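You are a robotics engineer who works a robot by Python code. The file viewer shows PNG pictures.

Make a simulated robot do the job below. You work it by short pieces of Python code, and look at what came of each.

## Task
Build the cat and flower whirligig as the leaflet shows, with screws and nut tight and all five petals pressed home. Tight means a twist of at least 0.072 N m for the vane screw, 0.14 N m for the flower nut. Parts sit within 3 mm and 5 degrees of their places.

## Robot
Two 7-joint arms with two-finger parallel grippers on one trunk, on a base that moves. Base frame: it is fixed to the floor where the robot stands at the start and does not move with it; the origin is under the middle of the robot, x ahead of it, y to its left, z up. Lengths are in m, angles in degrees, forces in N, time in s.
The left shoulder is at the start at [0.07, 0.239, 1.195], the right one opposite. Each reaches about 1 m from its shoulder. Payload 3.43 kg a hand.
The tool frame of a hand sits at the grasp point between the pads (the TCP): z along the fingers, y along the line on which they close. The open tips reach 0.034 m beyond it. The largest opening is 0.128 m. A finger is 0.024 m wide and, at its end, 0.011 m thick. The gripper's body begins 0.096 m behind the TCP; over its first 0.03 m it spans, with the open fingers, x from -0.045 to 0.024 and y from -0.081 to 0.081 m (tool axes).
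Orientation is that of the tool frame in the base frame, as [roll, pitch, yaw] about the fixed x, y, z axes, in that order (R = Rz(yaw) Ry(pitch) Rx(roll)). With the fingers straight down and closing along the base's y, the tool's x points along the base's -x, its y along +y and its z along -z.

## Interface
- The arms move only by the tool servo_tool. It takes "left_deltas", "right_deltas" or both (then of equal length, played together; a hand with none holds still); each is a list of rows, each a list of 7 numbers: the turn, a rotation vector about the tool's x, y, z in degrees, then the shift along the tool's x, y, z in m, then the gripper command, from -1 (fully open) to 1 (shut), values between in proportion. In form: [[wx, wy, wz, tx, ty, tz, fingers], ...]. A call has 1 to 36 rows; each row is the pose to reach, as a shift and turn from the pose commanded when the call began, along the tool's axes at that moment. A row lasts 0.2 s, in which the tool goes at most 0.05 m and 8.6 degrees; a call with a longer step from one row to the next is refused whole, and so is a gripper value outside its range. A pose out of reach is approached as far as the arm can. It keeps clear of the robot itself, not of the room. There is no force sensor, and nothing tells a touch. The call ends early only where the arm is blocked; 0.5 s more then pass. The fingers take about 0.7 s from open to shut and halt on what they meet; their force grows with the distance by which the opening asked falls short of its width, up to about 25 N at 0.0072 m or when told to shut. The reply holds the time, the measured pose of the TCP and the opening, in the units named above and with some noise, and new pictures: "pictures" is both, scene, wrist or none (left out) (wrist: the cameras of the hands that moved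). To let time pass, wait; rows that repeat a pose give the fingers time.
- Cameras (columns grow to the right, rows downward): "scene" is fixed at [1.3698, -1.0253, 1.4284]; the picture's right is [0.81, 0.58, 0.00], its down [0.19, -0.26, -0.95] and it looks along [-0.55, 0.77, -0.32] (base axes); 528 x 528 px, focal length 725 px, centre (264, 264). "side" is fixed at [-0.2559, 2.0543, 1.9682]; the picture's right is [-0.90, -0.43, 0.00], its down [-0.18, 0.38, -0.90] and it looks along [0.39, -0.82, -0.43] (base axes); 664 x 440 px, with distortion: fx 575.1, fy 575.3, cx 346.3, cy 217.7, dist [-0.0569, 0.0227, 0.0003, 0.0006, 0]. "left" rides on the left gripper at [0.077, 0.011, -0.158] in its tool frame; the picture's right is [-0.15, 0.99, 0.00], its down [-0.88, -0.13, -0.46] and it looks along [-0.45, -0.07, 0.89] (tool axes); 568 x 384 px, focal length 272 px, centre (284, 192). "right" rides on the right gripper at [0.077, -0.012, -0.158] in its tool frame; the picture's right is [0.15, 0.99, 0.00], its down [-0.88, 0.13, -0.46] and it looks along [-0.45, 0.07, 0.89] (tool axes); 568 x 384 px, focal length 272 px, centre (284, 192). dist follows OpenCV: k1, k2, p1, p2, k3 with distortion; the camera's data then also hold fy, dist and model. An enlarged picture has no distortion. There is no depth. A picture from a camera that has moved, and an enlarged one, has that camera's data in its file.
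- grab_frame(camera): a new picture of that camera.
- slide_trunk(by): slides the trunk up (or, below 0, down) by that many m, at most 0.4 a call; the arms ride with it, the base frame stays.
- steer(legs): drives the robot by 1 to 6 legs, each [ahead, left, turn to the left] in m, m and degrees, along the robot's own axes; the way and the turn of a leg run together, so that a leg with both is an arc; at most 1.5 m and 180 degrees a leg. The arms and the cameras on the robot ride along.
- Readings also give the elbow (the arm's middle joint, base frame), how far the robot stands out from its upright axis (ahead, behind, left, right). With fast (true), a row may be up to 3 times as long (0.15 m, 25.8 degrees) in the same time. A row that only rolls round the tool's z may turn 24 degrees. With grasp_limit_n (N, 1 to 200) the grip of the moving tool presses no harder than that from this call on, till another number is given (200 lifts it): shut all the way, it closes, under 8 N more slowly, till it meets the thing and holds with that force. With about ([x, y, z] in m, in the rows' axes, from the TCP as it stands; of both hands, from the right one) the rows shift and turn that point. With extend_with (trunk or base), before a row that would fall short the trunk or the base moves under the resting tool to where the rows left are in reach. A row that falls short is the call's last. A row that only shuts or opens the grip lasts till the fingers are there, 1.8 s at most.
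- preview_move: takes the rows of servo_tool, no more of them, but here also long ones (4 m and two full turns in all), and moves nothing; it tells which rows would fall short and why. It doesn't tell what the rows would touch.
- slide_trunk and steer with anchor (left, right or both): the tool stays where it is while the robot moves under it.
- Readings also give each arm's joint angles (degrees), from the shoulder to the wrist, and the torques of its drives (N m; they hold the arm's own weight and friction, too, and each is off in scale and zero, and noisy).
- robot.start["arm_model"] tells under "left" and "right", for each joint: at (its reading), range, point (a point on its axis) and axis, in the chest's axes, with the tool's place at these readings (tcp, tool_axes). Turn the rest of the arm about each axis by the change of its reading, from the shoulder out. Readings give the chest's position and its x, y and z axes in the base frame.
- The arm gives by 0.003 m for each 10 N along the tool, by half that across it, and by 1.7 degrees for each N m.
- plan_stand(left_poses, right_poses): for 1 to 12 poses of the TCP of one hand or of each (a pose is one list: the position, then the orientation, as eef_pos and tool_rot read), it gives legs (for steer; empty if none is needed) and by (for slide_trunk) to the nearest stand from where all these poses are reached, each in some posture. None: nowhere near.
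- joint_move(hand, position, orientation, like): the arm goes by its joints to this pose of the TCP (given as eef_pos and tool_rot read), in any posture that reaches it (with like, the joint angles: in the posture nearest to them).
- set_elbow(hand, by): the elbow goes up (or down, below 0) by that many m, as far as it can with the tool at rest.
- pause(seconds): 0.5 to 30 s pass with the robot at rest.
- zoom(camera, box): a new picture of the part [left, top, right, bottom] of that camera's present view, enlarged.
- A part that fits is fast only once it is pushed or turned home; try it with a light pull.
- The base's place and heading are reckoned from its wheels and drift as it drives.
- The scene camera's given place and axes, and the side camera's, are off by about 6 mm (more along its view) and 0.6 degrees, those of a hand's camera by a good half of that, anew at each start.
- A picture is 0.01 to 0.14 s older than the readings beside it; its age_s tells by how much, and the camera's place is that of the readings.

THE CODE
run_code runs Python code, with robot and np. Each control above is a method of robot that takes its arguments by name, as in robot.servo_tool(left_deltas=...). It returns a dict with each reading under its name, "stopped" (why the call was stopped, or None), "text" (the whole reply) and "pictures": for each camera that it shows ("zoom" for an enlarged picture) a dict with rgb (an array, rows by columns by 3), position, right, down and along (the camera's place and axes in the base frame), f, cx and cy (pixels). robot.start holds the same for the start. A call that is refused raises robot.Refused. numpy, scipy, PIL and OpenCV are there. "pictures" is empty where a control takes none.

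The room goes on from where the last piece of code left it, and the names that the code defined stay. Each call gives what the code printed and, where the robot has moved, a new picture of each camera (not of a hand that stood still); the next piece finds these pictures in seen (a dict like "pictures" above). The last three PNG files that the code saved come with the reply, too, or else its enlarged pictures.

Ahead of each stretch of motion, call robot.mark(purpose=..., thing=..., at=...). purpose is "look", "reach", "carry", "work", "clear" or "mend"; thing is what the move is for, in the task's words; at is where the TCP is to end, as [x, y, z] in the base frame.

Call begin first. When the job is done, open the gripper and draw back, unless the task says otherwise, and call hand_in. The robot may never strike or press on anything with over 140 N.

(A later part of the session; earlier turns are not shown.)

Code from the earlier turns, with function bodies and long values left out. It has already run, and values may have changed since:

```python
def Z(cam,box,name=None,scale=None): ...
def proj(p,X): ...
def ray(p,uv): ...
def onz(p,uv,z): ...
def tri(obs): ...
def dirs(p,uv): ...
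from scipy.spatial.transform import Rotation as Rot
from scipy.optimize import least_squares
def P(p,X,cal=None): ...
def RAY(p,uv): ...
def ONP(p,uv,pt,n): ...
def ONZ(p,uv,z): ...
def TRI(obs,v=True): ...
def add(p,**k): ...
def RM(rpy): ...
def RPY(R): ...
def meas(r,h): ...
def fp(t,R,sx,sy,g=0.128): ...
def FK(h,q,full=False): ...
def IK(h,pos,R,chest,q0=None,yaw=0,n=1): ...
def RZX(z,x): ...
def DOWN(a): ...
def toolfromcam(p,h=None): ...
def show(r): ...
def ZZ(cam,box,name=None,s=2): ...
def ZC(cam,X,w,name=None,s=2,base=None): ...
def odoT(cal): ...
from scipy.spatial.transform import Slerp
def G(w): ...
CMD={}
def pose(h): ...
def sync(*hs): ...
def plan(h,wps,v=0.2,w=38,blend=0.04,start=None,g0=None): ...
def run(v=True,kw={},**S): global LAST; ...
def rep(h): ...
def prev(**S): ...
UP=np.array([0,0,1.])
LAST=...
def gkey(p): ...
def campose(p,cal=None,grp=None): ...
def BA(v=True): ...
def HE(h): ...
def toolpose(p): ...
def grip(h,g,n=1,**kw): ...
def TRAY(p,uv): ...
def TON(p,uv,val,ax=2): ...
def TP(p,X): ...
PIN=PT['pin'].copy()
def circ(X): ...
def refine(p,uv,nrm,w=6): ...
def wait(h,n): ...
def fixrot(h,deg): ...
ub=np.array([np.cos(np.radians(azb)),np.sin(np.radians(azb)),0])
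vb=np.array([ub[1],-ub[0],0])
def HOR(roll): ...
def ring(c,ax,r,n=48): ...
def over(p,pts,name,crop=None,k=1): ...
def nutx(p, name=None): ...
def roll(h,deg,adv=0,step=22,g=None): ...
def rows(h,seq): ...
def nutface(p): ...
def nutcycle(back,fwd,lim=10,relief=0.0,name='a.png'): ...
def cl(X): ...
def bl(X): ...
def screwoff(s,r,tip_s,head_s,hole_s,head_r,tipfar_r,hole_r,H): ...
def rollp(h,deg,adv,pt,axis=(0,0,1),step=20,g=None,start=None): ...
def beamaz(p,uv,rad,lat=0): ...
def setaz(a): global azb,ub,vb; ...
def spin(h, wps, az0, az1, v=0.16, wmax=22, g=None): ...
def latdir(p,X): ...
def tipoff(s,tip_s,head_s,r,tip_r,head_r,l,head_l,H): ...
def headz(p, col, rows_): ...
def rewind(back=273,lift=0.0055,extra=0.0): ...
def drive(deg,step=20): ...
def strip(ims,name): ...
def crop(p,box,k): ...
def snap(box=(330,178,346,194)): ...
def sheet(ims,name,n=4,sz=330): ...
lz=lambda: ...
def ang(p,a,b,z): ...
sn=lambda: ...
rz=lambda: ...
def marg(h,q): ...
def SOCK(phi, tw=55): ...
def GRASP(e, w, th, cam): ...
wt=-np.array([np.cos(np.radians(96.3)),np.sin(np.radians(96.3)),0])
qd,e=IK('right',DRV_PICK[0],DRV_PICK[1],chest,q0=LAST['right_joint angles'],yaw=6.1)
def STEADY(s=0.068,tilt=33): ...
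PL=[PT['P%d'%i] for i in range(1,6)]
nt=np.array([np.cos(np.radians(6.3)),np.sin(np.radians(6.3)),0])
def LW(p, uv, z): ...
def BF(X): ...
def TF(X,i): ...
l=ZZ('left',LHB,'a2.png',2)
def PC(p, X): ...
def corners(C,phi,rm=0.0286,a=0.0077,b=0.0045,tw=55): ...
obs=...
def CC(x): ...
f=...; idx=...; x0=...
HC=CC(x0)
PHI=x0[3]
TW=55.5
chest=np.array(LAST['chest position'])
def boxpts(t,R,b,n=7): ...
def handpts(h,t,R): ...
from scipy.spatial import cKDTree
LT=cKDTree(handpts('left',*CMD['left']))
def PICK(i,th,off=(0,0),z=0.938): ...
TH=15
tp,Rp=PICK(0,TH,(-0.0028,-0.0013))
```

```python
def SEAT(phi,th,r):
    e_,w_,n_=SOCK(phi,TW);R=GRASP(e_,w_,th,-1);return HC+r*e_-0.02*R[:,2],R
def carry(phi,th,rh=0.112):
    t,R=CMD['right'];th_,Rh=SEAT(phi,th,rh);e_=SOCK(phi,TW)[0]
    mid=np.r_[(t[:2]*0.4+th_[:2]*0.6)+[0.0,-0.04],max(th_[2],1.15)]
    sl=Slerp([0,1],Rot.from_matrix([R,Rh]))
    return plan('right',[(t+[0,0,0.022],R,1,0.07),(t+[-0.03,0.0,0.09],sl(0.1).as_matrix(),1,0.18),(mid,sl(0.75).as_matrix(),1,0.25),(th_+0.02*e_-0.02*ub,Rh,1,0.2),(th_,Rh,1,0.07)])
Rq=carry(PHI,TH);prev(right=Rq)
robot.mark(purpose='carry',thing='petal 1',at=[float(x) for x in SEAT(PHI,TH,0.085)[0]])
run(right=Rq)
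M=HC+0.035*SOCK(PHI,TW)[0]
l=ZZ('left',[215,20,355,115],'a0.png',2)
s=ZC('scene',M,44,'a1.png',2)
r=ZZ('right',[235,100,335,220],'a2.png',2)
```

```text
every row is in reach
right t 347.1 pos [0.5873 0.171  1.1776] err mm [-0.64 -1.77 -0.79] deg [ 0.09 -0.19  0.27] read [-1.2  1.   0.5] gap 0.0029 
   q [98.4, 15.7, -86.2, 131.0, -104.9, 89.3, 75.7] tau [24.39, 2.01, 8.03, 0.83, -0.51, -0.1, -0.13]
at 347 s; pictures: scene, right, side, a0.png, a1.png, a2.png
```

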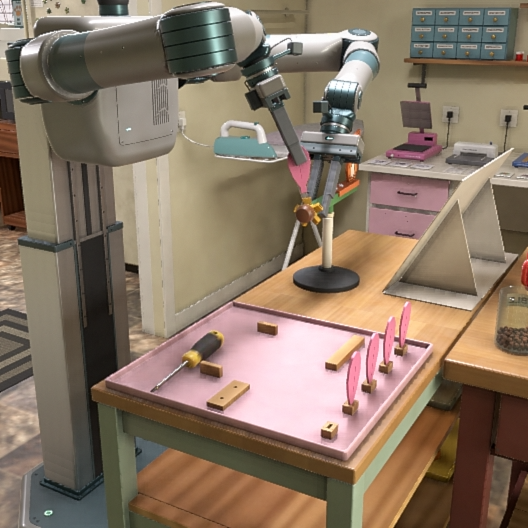

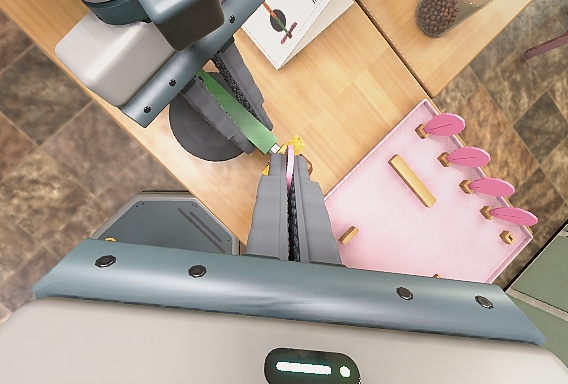

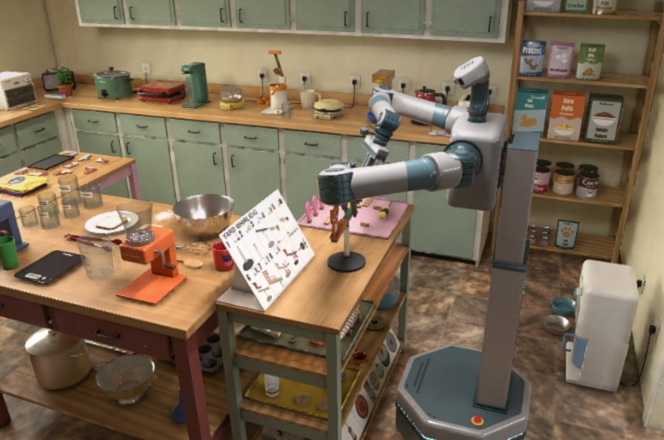

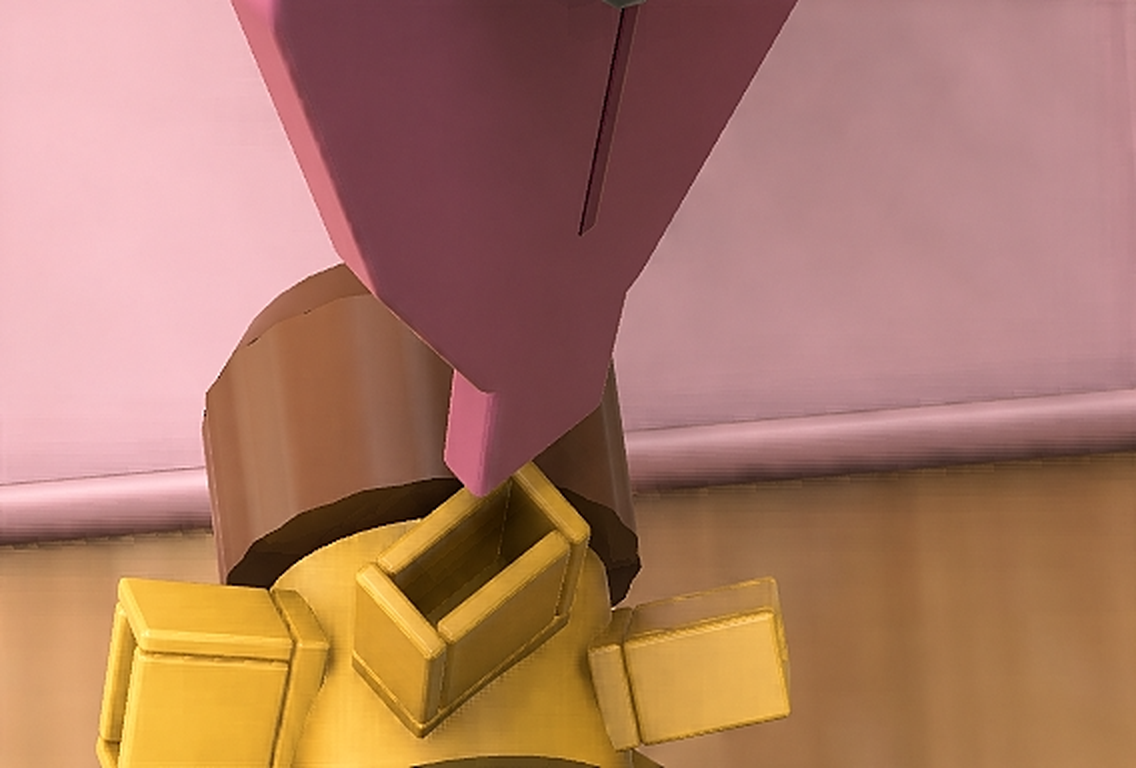

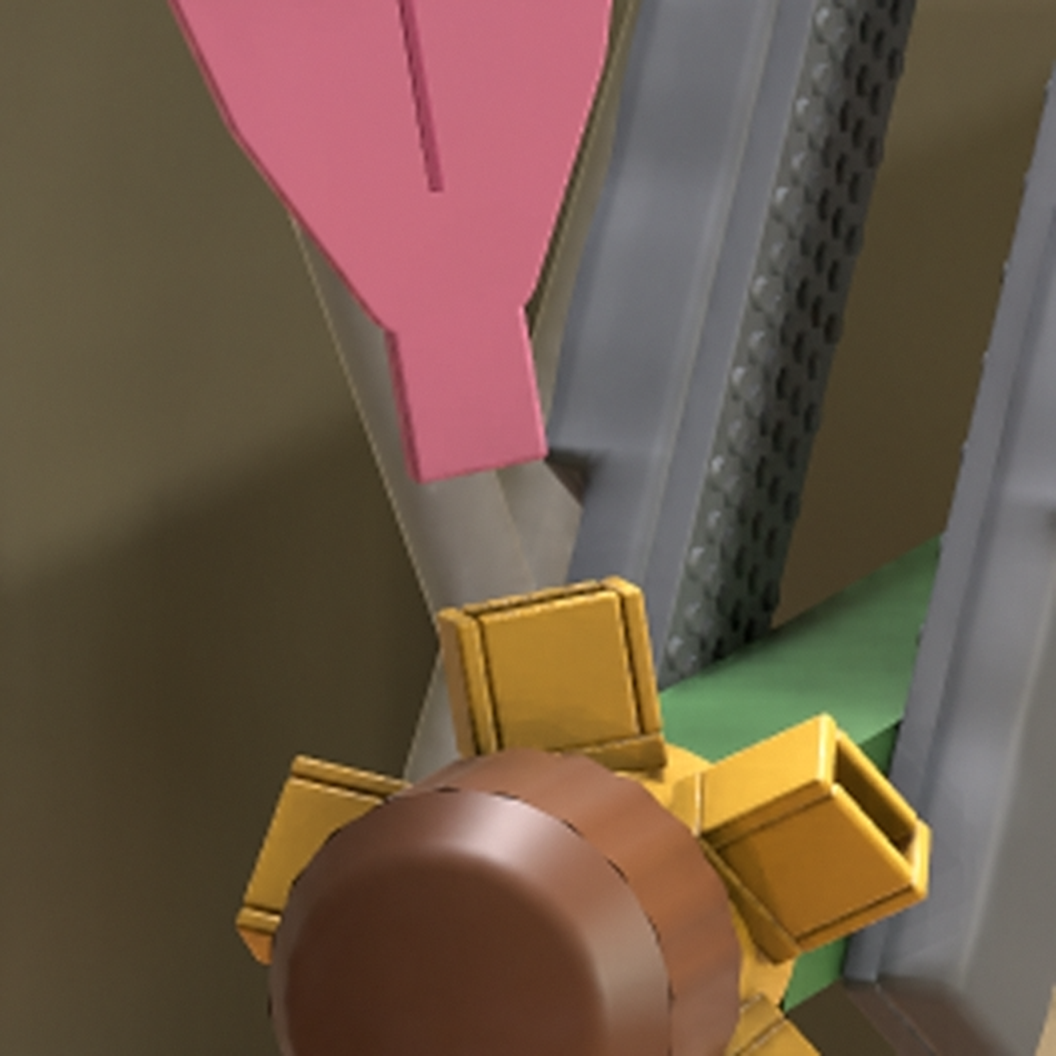

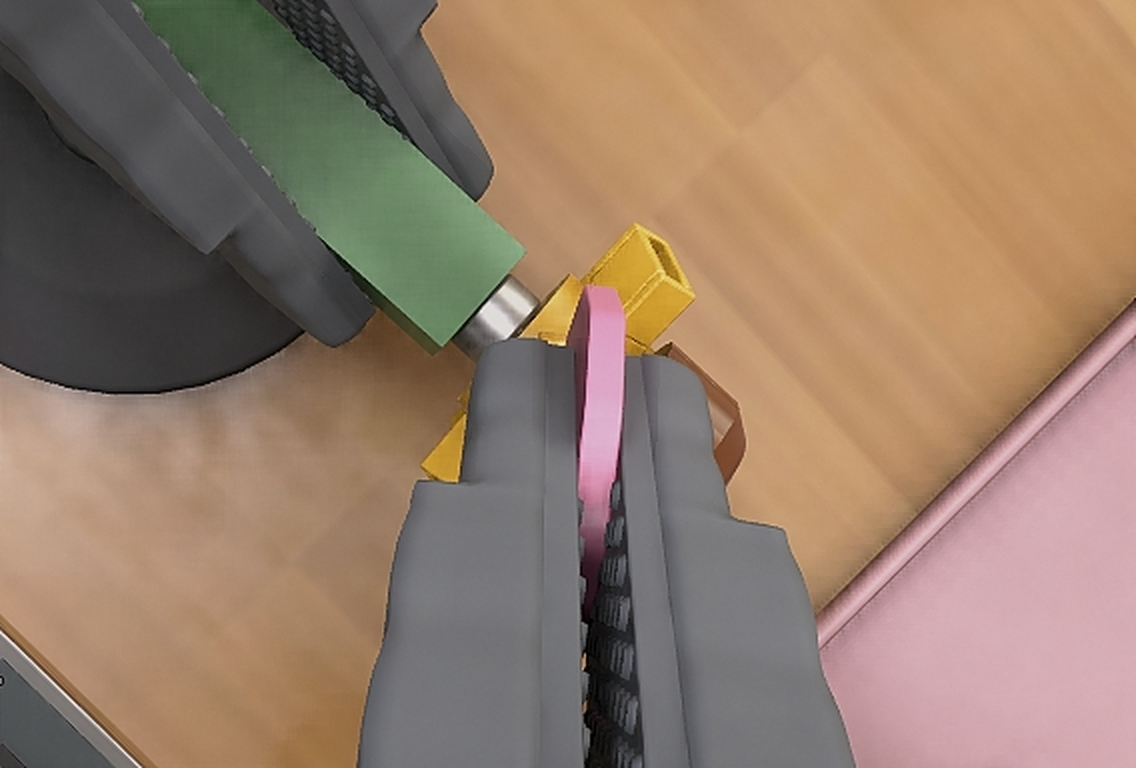

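```python
def PJ(p,X): return P(p,X) if p['cam']=='scene' else PC(p,X)
def tangfit(phi,views,hw=0.0055,ht=0.002,tl=0.0135,free=False):
    # views: (pic, {(i,j):uv socket corners}, {(i,j,k):uv tang corners; k=0 end, 1 shoulder})
    e_,w_,n_=SOCK(phi,TW);M=HC+0.0286*e_;offs=[]
    for p,sk,tg in views:
        d=np.array([np.array(uv)-PJ(p,M+i*0.0076*w_+j*0.0042*n_) for(i,j),uv in sk.items()]);offs.append(d.mean(0));print(p['cam'],'socket off',np.round(d.mean(0),1),'res',np.round(d-d.mean(0),0).tolist())
    def f(x):
        T=M+(x[0]*w_+x[1]*n_+x[2]*e_)/1000;a=np.radians(x[3]);e2=e_*np.cos(a)+w_*np.sin(a);w2=w_*np.cos(a)-e_*np.sin(a)
        h_,l_=(x[4]/1000,x[5]/1000) if free else(hw,tl)
        return np.concatenate([(PJ(p,T+i*h_*w2+j*ht*n_+k*l_*e2)+o-uv)/(1 if p['cam']=='scene' else 1.4) for(p,sk,tg),o in zip(views,offs) for(i,j,k),uv in tg.items()])
    s_=least_squares(f,[0,0,12,0]+([5.5,13] if free else[]));print('w,n,e mm, lean deg',np.round(s_.x,2),'res',np.round(s_.fun,0).tolist());return s_.x
x=tangfit(PHI,[(s,{(1,1):(459,619),(-1,1):(642,586),(1,-1):(439,610),(-1,-1):(622,575)},{(1,1,0):(423,484),(-1,1,0):(548,458),(1,1,1):(397,334),(-1,1,1):(524,305)}),
 (l,{(1,1):(531,459),(1,-1):(590,531),(-1,-1):(431,657),(-1,1):(354,568)},{(-1,-1,0):(483,500),(1,-1,0):(602,406),(-1,1,0):(442,462),(-1,-1,1):(495,391),(1,-1,1):(627,292)})],free=True)
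s2=ZZ('scene',[270,140,340,225],'a1.png',2)
```

```text
scene socket off [ 9.6 -8. ] res [[-4.0, -2.0], [3.0, -1.0], [-3.0, 2.0], [4.0, 1.0]]
left socket off [4.5 4.6] res [[14.0, 10.0], [-3.0, -4.0], [-5.0, -2.0], [-5.0, -4.0]]
w,n,e mm, lean deg [ 3.38  0.37 11.74  0.55  5.46 12.85] res [-0.0, -0.0, 1.0, 0.0, 1.0, -1.0, 1.0, 2.0, -1.0, 1.0, 0.0, 2.0, 0.0, -3.0, 2.0, 0.0, 2.0, -1.0]
at 347 s; pictures: a1.png
```

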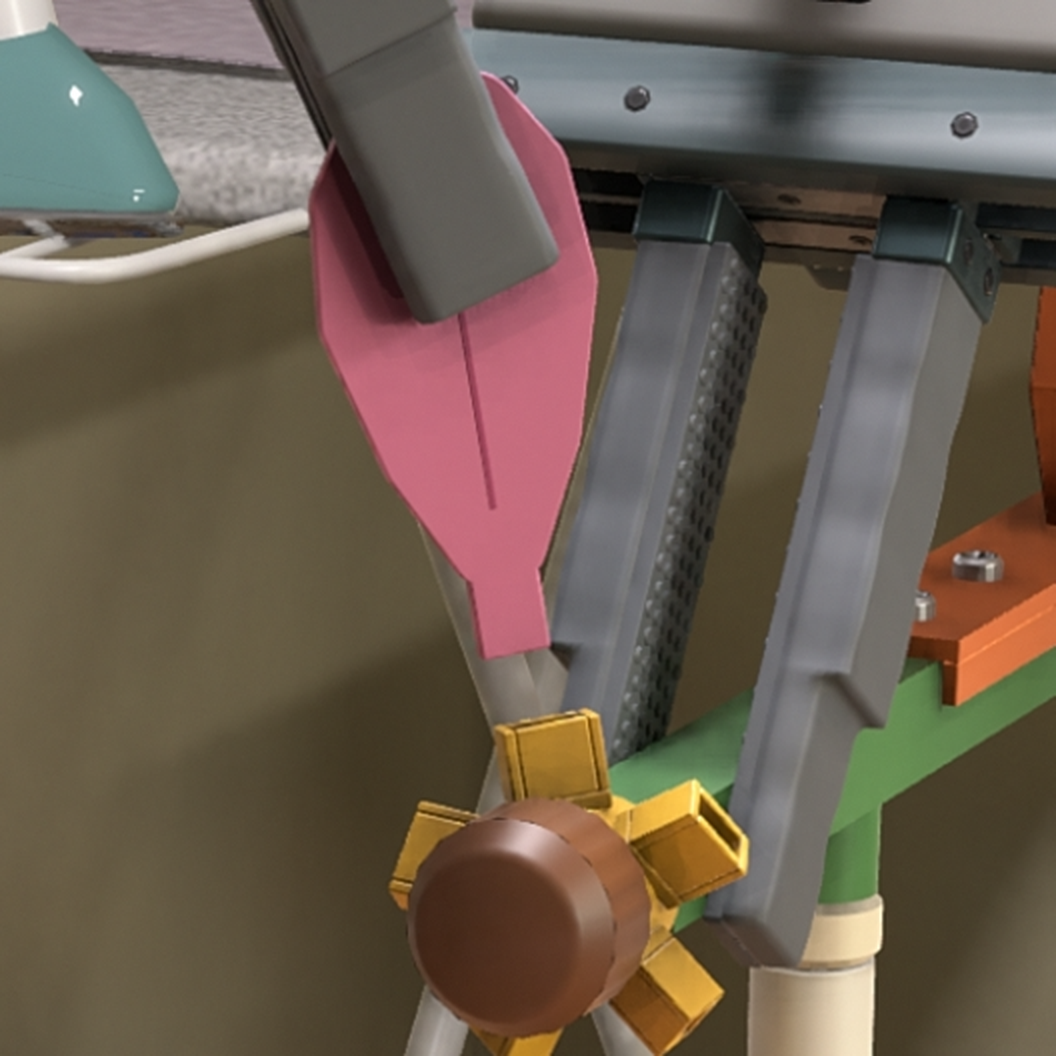

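```python
x=tangfit(PHI,[(s,{(1,1):(459,619),(-1,1):(642,586),(1,-1):(439,610),(-1,-1):(622,575)},{(1,1,0):(423,484),(-1,1,0):(548,458),(1,1,1):(397,334),(-1,1,1):(524,305)}),
 (l,{(1,-1):(590,531),(-1,-1):(431,657),(-1,1):(354,568)},{(-1,-1,0):(483,500),(1,-1,0):(602,406),(-1,1,0):(442,462),(-1,-1,1):(495,391),(1,-1,1):(627,292)})],tl=0.013)
e_,w_,n_=SOCK(PHI,TW)
def SF(p,uv,phi,nn=0.002):
    e_,w_,n_=SOCK(phi,TW);X=ONP(p,uv,HC+nn*n_,n_)-HC;return np.array([X@w_,X@e_])*1000
a=SF(s2,(461.5,314),PHI);b=SF(s2,(493,508),PHI);c=(SF(s2,(485,659),PHI)+SF(s2,(550,646),PHI))/2;d=(SF(s2,(326,338),PHI)+SF(s2,(597,277),PHI))/2
print(a,b,c,d,np.degrees(np.arctan2(*(a-b))),np.degrees(np.arctan2(*(d-c))))
for u,v in(((467,625),(490,750)),((484,622),(505,748)),((620,598),(642,735))):print('socket edge',np.degrees(np.arctan2(*(SF(s,u,PHI,0.0042)-SF(s,v,PHI,0.0042)))))
```

```text
scene socket off [ 9.6 -8. ] res [[-4.0, -2.0], [3.0, -1.0], [-3.0, 2.0], [4.0, 1.0]]
left socket off [-0.   1.3] res [[1.0, -0.0], [-1.0, 1.0], [-1.0, -1.0]]
w,n,e mm, lean deg [ 3.41  0.04 11.65  0.46] res [-2.0, 0.0, 1.0, 1.0, -0.0, -3.0, 0.0, 1.0, -2.0, 2.0, -0.0, 2.0, -1.0, -2.0, 1.0, 0.0, 1.0, -2.0]
[ 3.2181 96.2898] [ 2.9455 64.7712] [ 2.5705 41.043 ] [ 3.0219 97.3105] 0.49562730427783436 0.4596070511483349
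socket edge 1.669967299322639
socket edge 0.7178454477778821
socket edge 0.4897928409135585
at 347 s; pictures: none, as the robot has not moved
```

```python
def nudge(phi,dw,dn,de,n=3,g=1):
    e_,w_,n_=SOCK(phi,TW);t,R=CMD['right']
    return [(t+((dw*w_+dn*n_)*min(1,(i+1)/max(1,n-1))+de*e_*(i+1)/n)/1000,R,g) for i in range(n)]
run(right=nudge(PHI,-3.4,0,-9.6))
M=HC+0.03*e_
l=ZZ('left',[250,62,304,102],'a0.png',2)
s=ZC('scene',M,44,'a1.png',2)
```

```text
right t 348.3 pos [0.5934 0.1729 1.1696] err mm [ 1.34 -2.53  0.12] deg [ 0.11 -0.18  0.24] read [-0.4  1.  -0.2] gap 0.0029 
   q [97.5, 15.7, -87.0, 130.2, -106.2, 88.9, 74.9] tau [24.72, 1.03, 8.37, -0.34, -0.61, -0.09, -0.21]
at 348 s; pictures: scene, right, side, a0.png, a1.png
```

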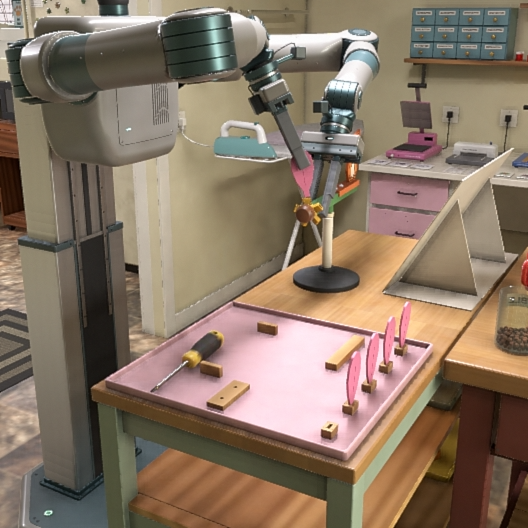

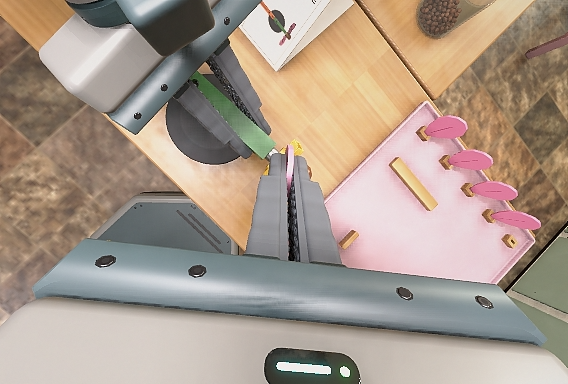

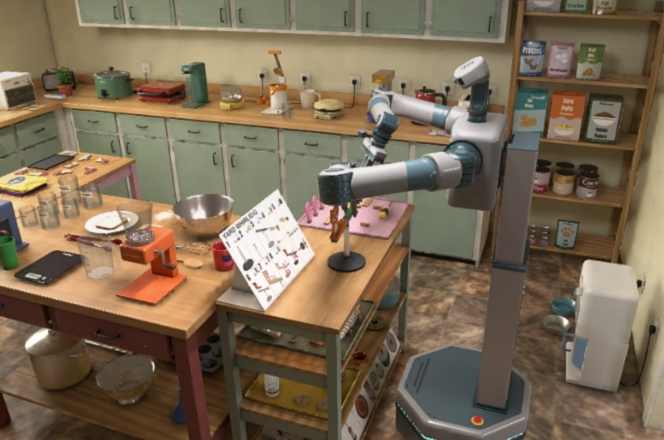

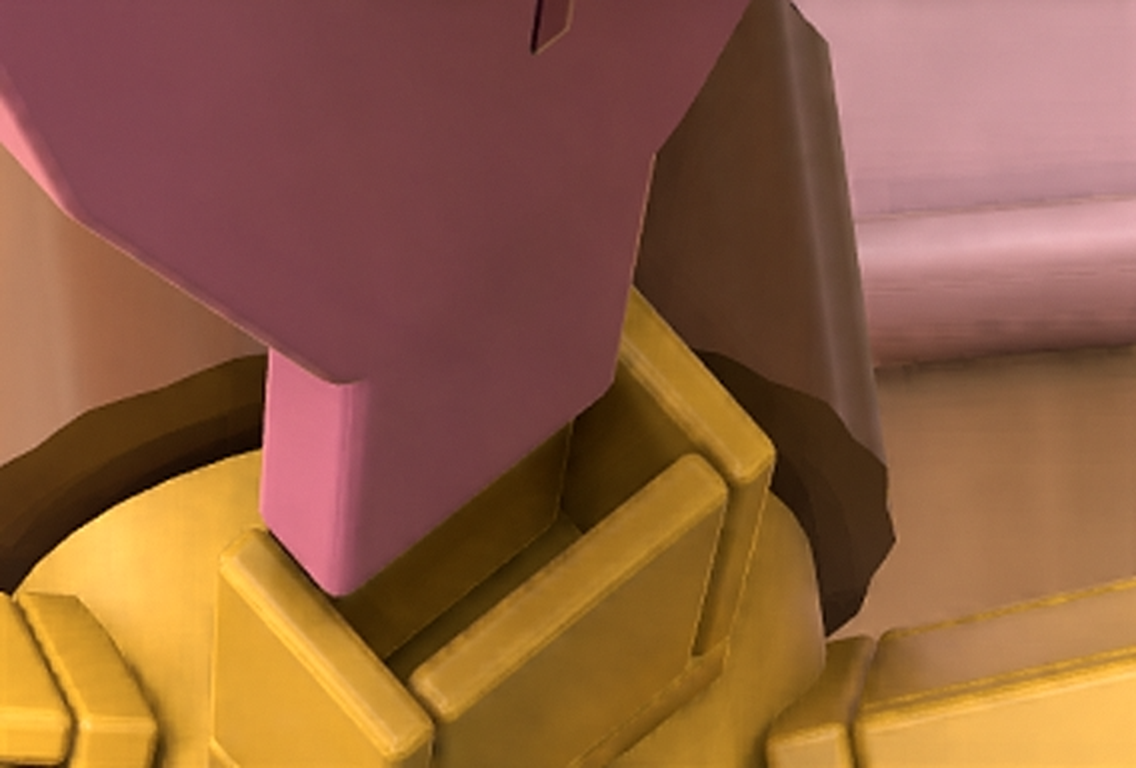

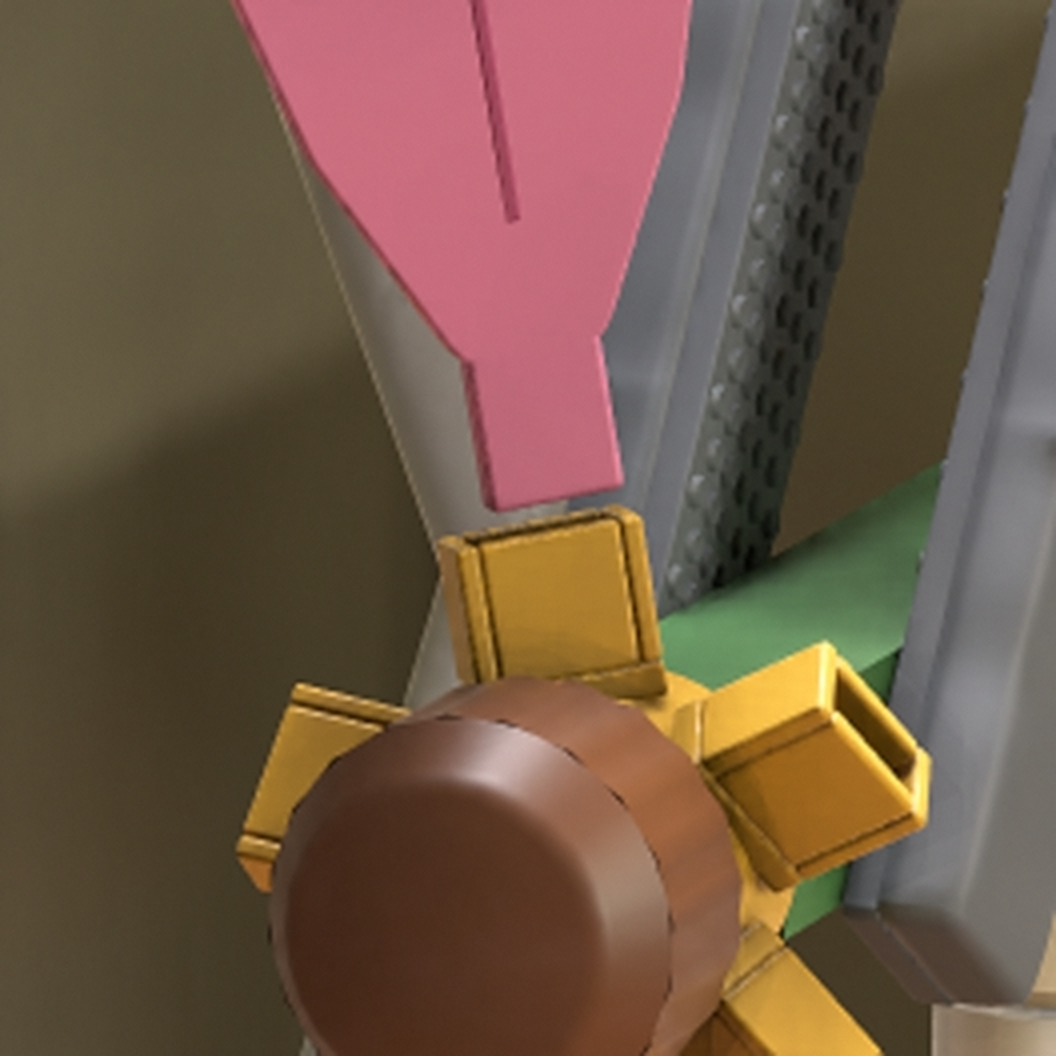

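```python
x=tangfit(PHI,[(s,{(1,1):(460,547),(-1,1):(643,514),(1,-1):(440,538),(-1,-1):(623,503)},{(1,1,0):(497,513),(-1,1,0):(625,486),(1,1,1):(472,362),(-1,1,1):(600,335)}),
 (l,{(1,-1):(778,450),(-1,-1):(408,757),(-1,1):(214,555)},{(-1,-1,0):(342,602),(1,-1,0):(614,382),(-1,1,0):(256,514),(-1,-1,1):(350,383),(1,-1,1):(657,152)})],tl=0.013)
```

```text
scene socket off [10.6 -8. ] res [[-4.0, -2.0], [3.0, -1.0], [-3.0, 2.0], [4.0, 1.0]]
left socket off [5.6 6.4] res [[1.0, -9.0], [5.0, 2.0], [-6.0, 7.0]]
w,n,e mm, lean deg [-1.27  1.69  2.35 -0.65] res [0.0, -1.0, 0.0, 3.0, 4.0, -3.0, 4.0, 1.0, -0.0, 3.0, 3.0, 5.0, -2.0, -5.0, 4.0, -1.0, -1.0, -3.0]
at 348 s; pictures: none, as the robot has not moved
```

```python
run(right=nudge(PHI,1.2,-1.55,-0.8,n=2))
l=ZZ('left',[250,62,304,102],'a0.png',2)
s=ZC('scene',M,44,'a1.png',2)
```

```text
right t 348.8 pos [0.5902 0.1754 1.1684] err mm [-0.04 -0.37  0.05] deg [ 0.05 -0.08  0.37] read [-1.3 -1.2 -1.2] gap 0.0029 
   q [97.4, 15.4, -87.1, 130.4, -106.3, 89.1, 75.4] tau [24.58, 0.92, 7.58, 0.39, -0.48, -0.03, -0.25]
at 349 s; pictures: scene, side, a0.png, a1.png
```

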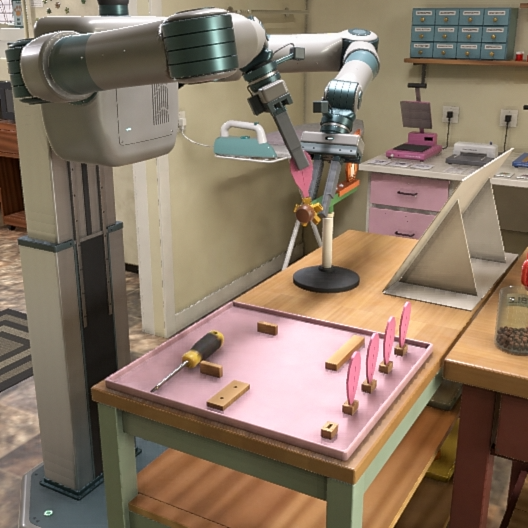

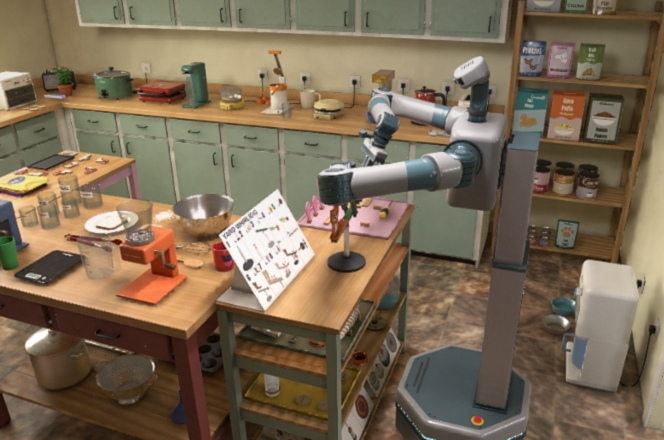

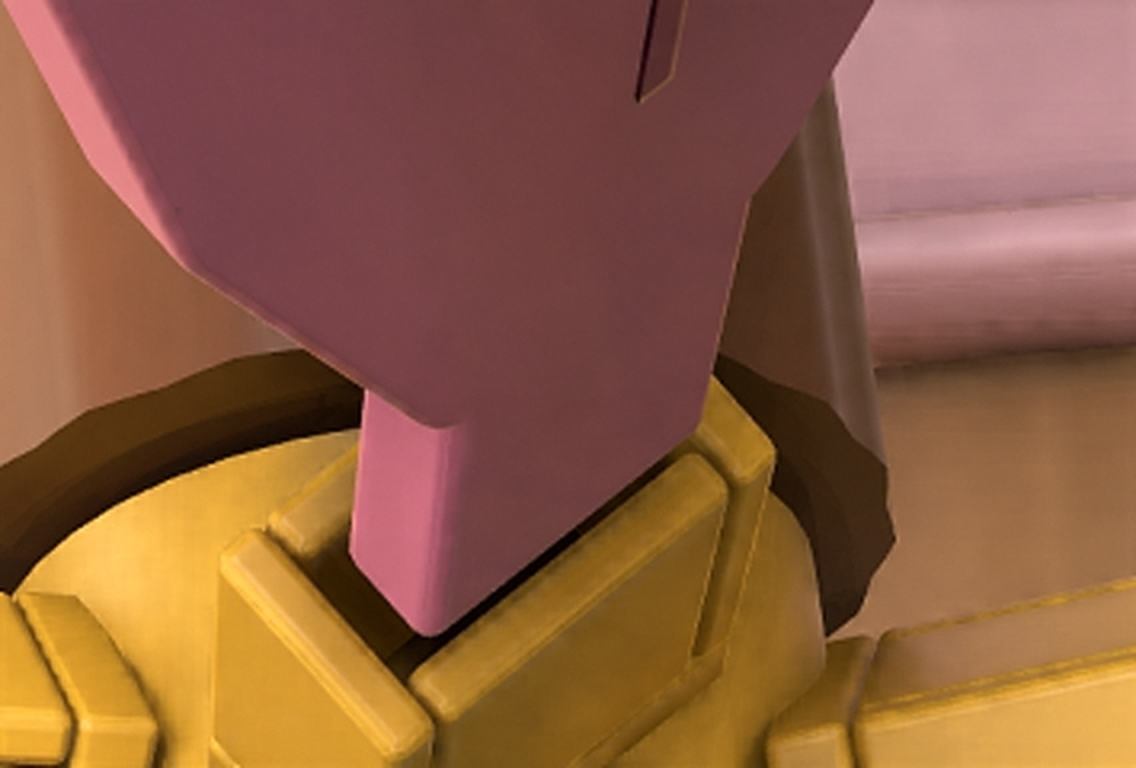

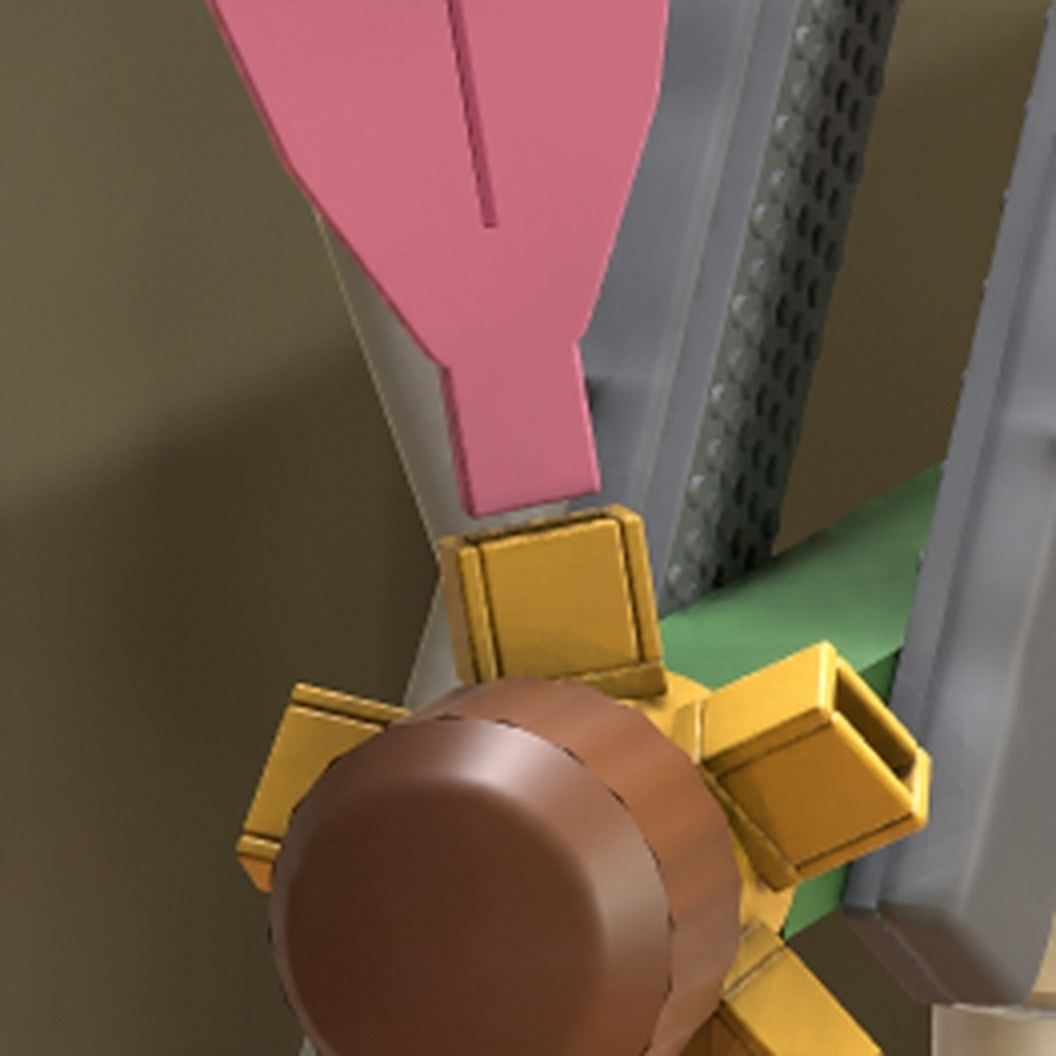

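```python
SKs={(1,1):(460,547),(-1,1):(643,514),(1,-1):(440,538),(-1,-1):(623,503)};SKl={(1,-1):(778,450),(-1,-1):(408,757),(-1,1):(214,555)}
x=tangfit(PHI,[(s,SKs,{(1,1,0):(473,518),(-1,1,0):(601,491),(1,1,1):(451,368),(-1,1,1):(578,341)}),
 (l,SKl,{(-1,-1,0):(431,643),(1,-1,0):(702,425),(-1,1,0):(345,555),(-1,-1,1):(447,426),(1,-1,1):(753,197)})],tl=0.013)
l=ZZ('left',[250,62,304,102],'a0.png',2)
```

```text
scene socket off [10.6 -8. ] res [[-4.0, -2.0], [3.0, -1.0], [-3.0, 2.0], [4.0, 1.0]]
left socket off [5.6 6.4] res [[1.0, -9.0], [5.0, 2.0], [-6.0, 7.0]]
w,n,e mm, lean deg [ 0.17 -0.75  1.84 -0.55] res [3.0, -0.0, 2.0, 4.0, 3.0, -3.0, 3.0, 1.0, 0.0, 3.0, 2.0, 3.0, -1.0, -6.0, 4.0, 0.0, -1.0, -3.0]
at 349 s; pictures: a0.png
```

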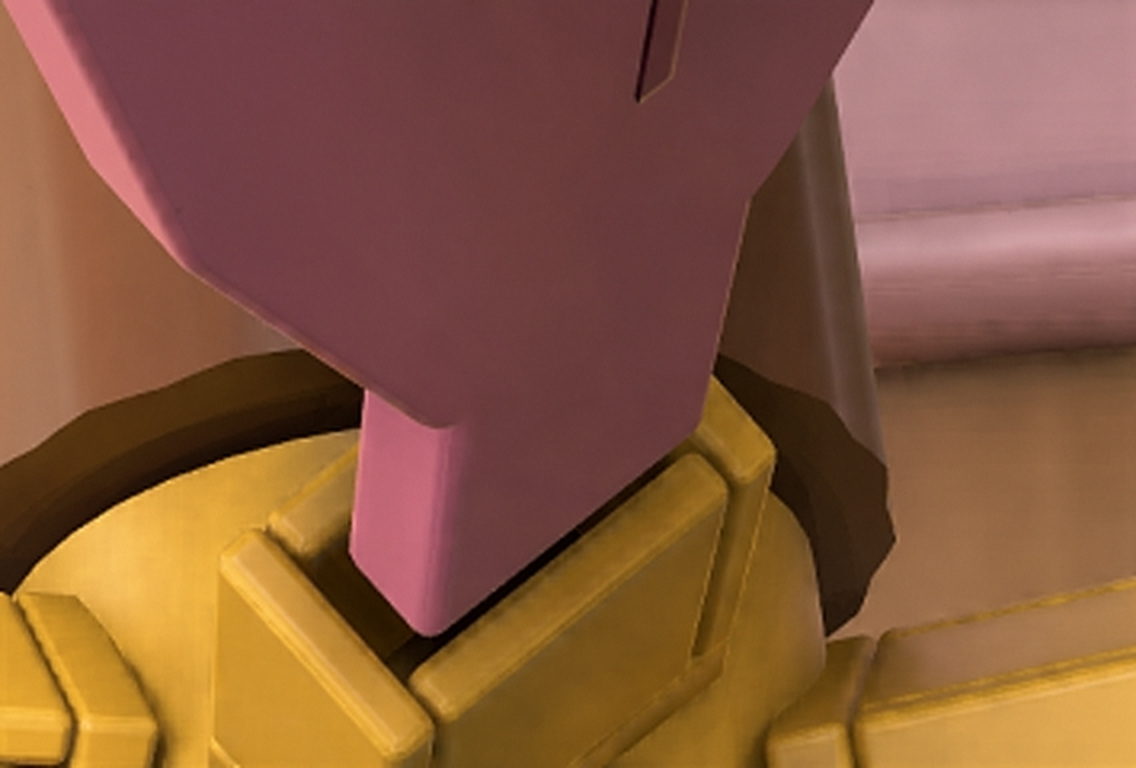

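```python
robot.mark(purpose='work',thing='petal 1',at=[float(x) for x in CMD['right'][0]-0.015*e_])
run(right=nudge(PHI,-0.1,0.6,-3.4,n=3))
l=ZZ('left',[250,62,304,102],'a0.png',2)
s=ZC('scene',M,44,'a1.png',2)
```

```text
right t 349.8 pos [0.5916 0.1743 1.1653] err mm [ 0.29 -1.18  0.23] deg [ 0.03 -0.1   0.34] read [-0.4  0.2  0.3] gap 0.0029 
   q [97.0, 15.6, -87.4, 130.4, -106.8, 88.9, 75.2] tau [25.1, 0.93, 7.68, -0.07, -0.55, -0.08, -0.1]
at 350 s; pictures: scene, right, side, a0.png, a1.png
```

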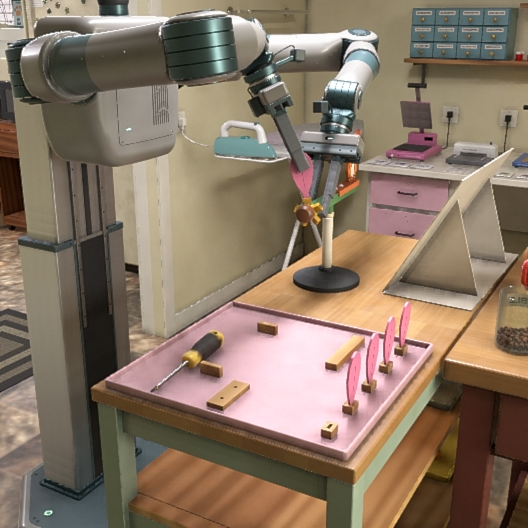

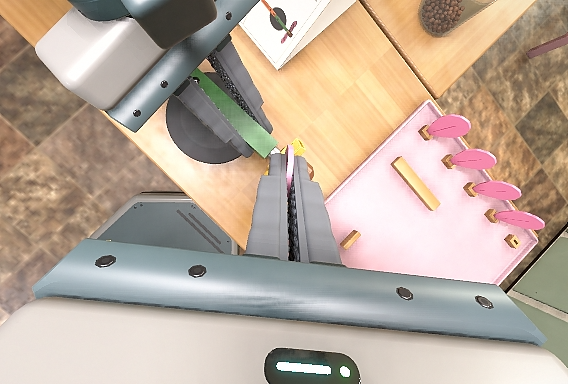

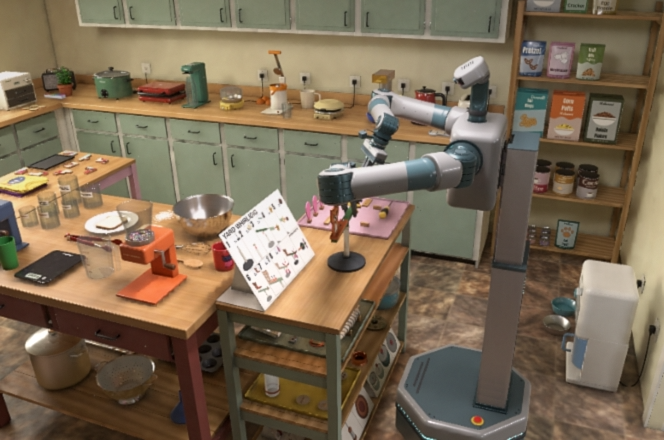

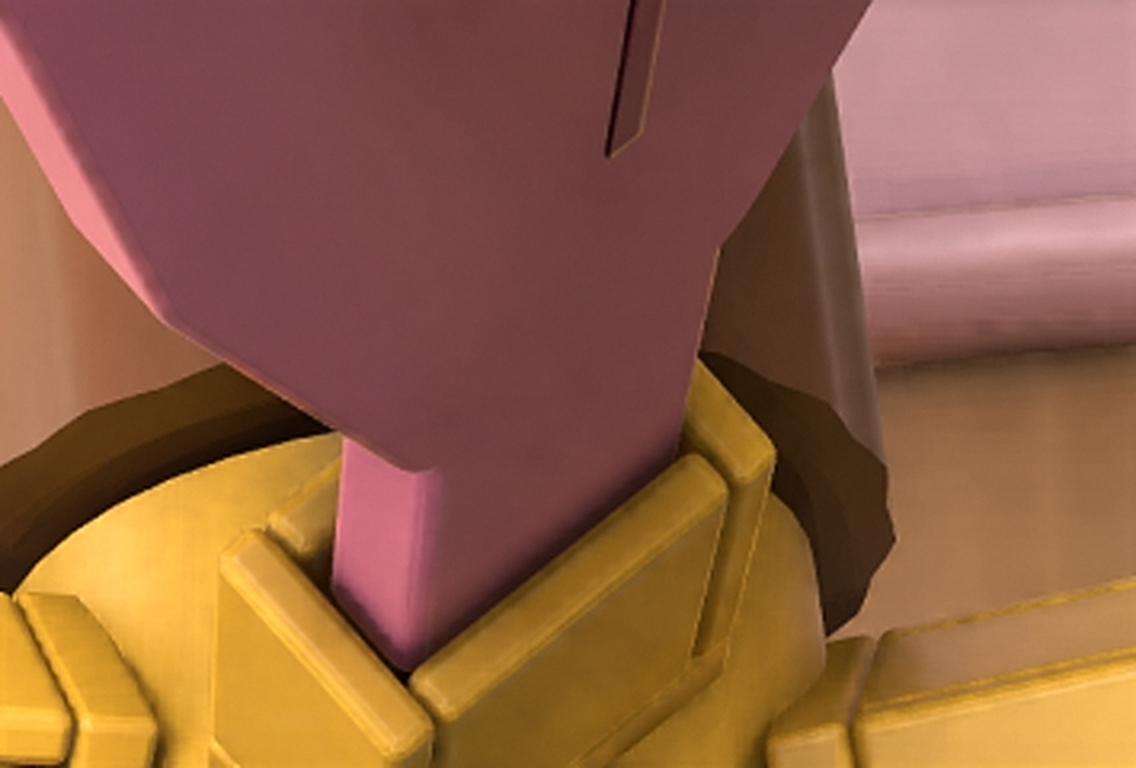

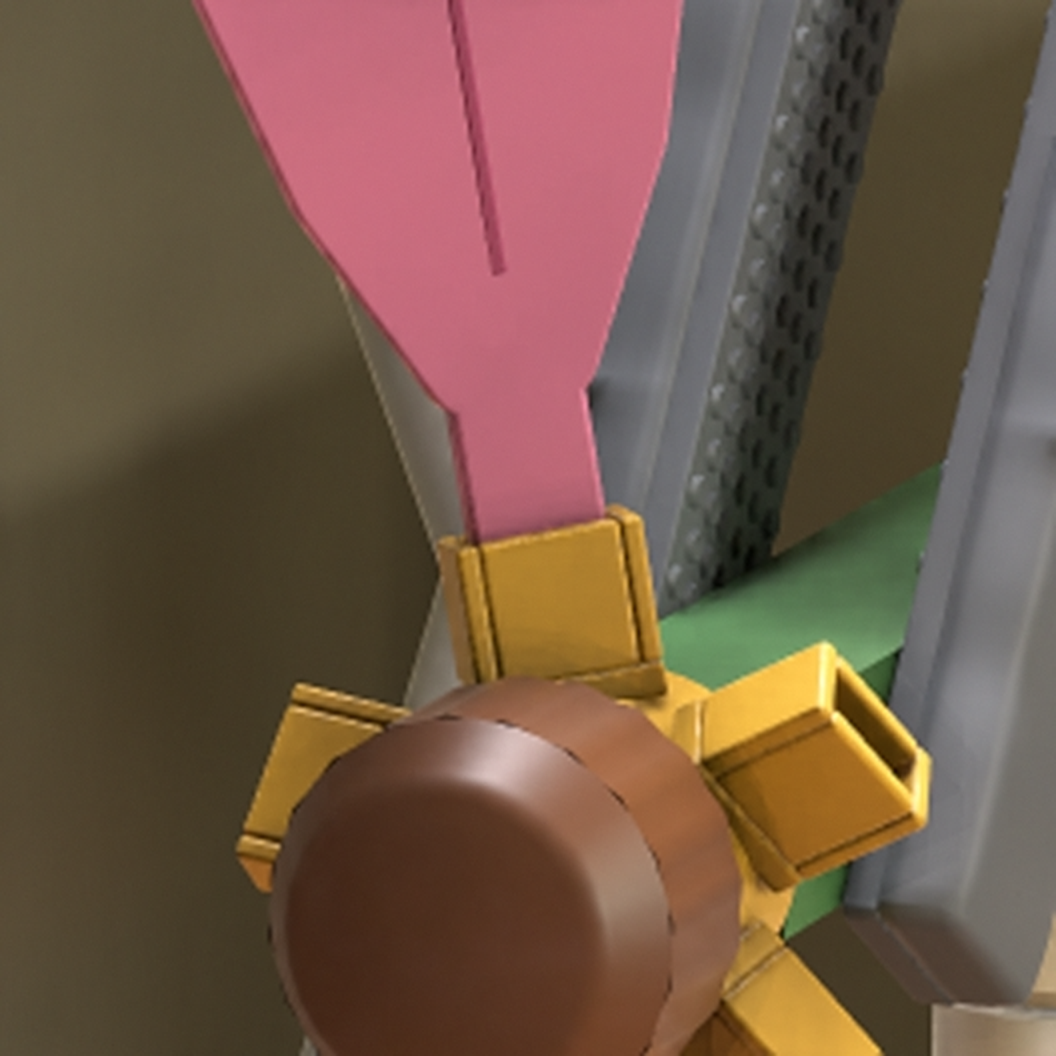

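```python
from scipy.ndimage import map_coordinates
tau0=np.array(LAST['right_joint torques'])
def force(h,tau0):
    q=np.array(LAST[h+'_joint angles'],float);C=Rot.from_euler('z',6.1,degrees=True).as_matrix();t0=FK(h,q)[0]
    J=np.array([(FK(h,q+np.eye(7)[i]*0.01)[0]-t0)/np.radians(0.01) for i in range(7)])@C.T
    sg=np.array([0.6,0.6,0.4,0.5,0.1,0.1,0.05]);return np.round(np.linalg.lstsq(J/sg[:,None],(np.array(LAST[h+'_joint torques'])-tau0)/sg,rcond=None)[0],1)
SB=[int(v) for v in (P(dict(robot.grab_frame(camera='scene')['pictures']['scene'],cam='scene',s=1),M)[[0,1,0,1]]+[-22,-22,22,22])];print(SB)
run(right=nudge(PHI,0,0,-9.5,n=4));print(force('right',tau0))
s=ZZ('scene',SB,'a0.png',2)
run(right=nudge(PHI,0,0,-2.5,n=2));print(force('right',tau0))
s2=ZZ('scene',SB,'a1.png',2)
l=ZZ('left',[250,62,304,102],'a2.png',2)
```

```text
[284, 175, 328, 219]
right t 350.8 pos [0.5936 0.1746 1.1573] err mm [ 0.54 -1.22  1.57] deg [ 0.03 -0.13  0.28] read [ 0.1  0.8 -2. ] gap 0.0029 
   q [96.1, 15.6, -88.1, 130.3, -108.2, 88.7, 75.1] tau [24.79, 2.15, 7.33, -0.19, -0.44, -0.04, -0.24]
[ 0.2 -0.4 -0.9]
right t 351.6 pos [0.5937 0.1744 1.1544] err mm [ 0.19 -1.54  1.09] deg [ 0.12 -0.13  0.31] read [-0.1  0.7 -0.7] gap 0.0029 
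   q [95.9, 15.6, -88.3, 130.3, -108.5, 88.7, 75.1] tau [23.97, 1.18, 7.19, -0.06, -0.36, -0.06, -0.19]
[ 0.  -0.1 -1.8]
at 352 s; pictures: scene, right, side, a0.png, a1.png, a2.png
```

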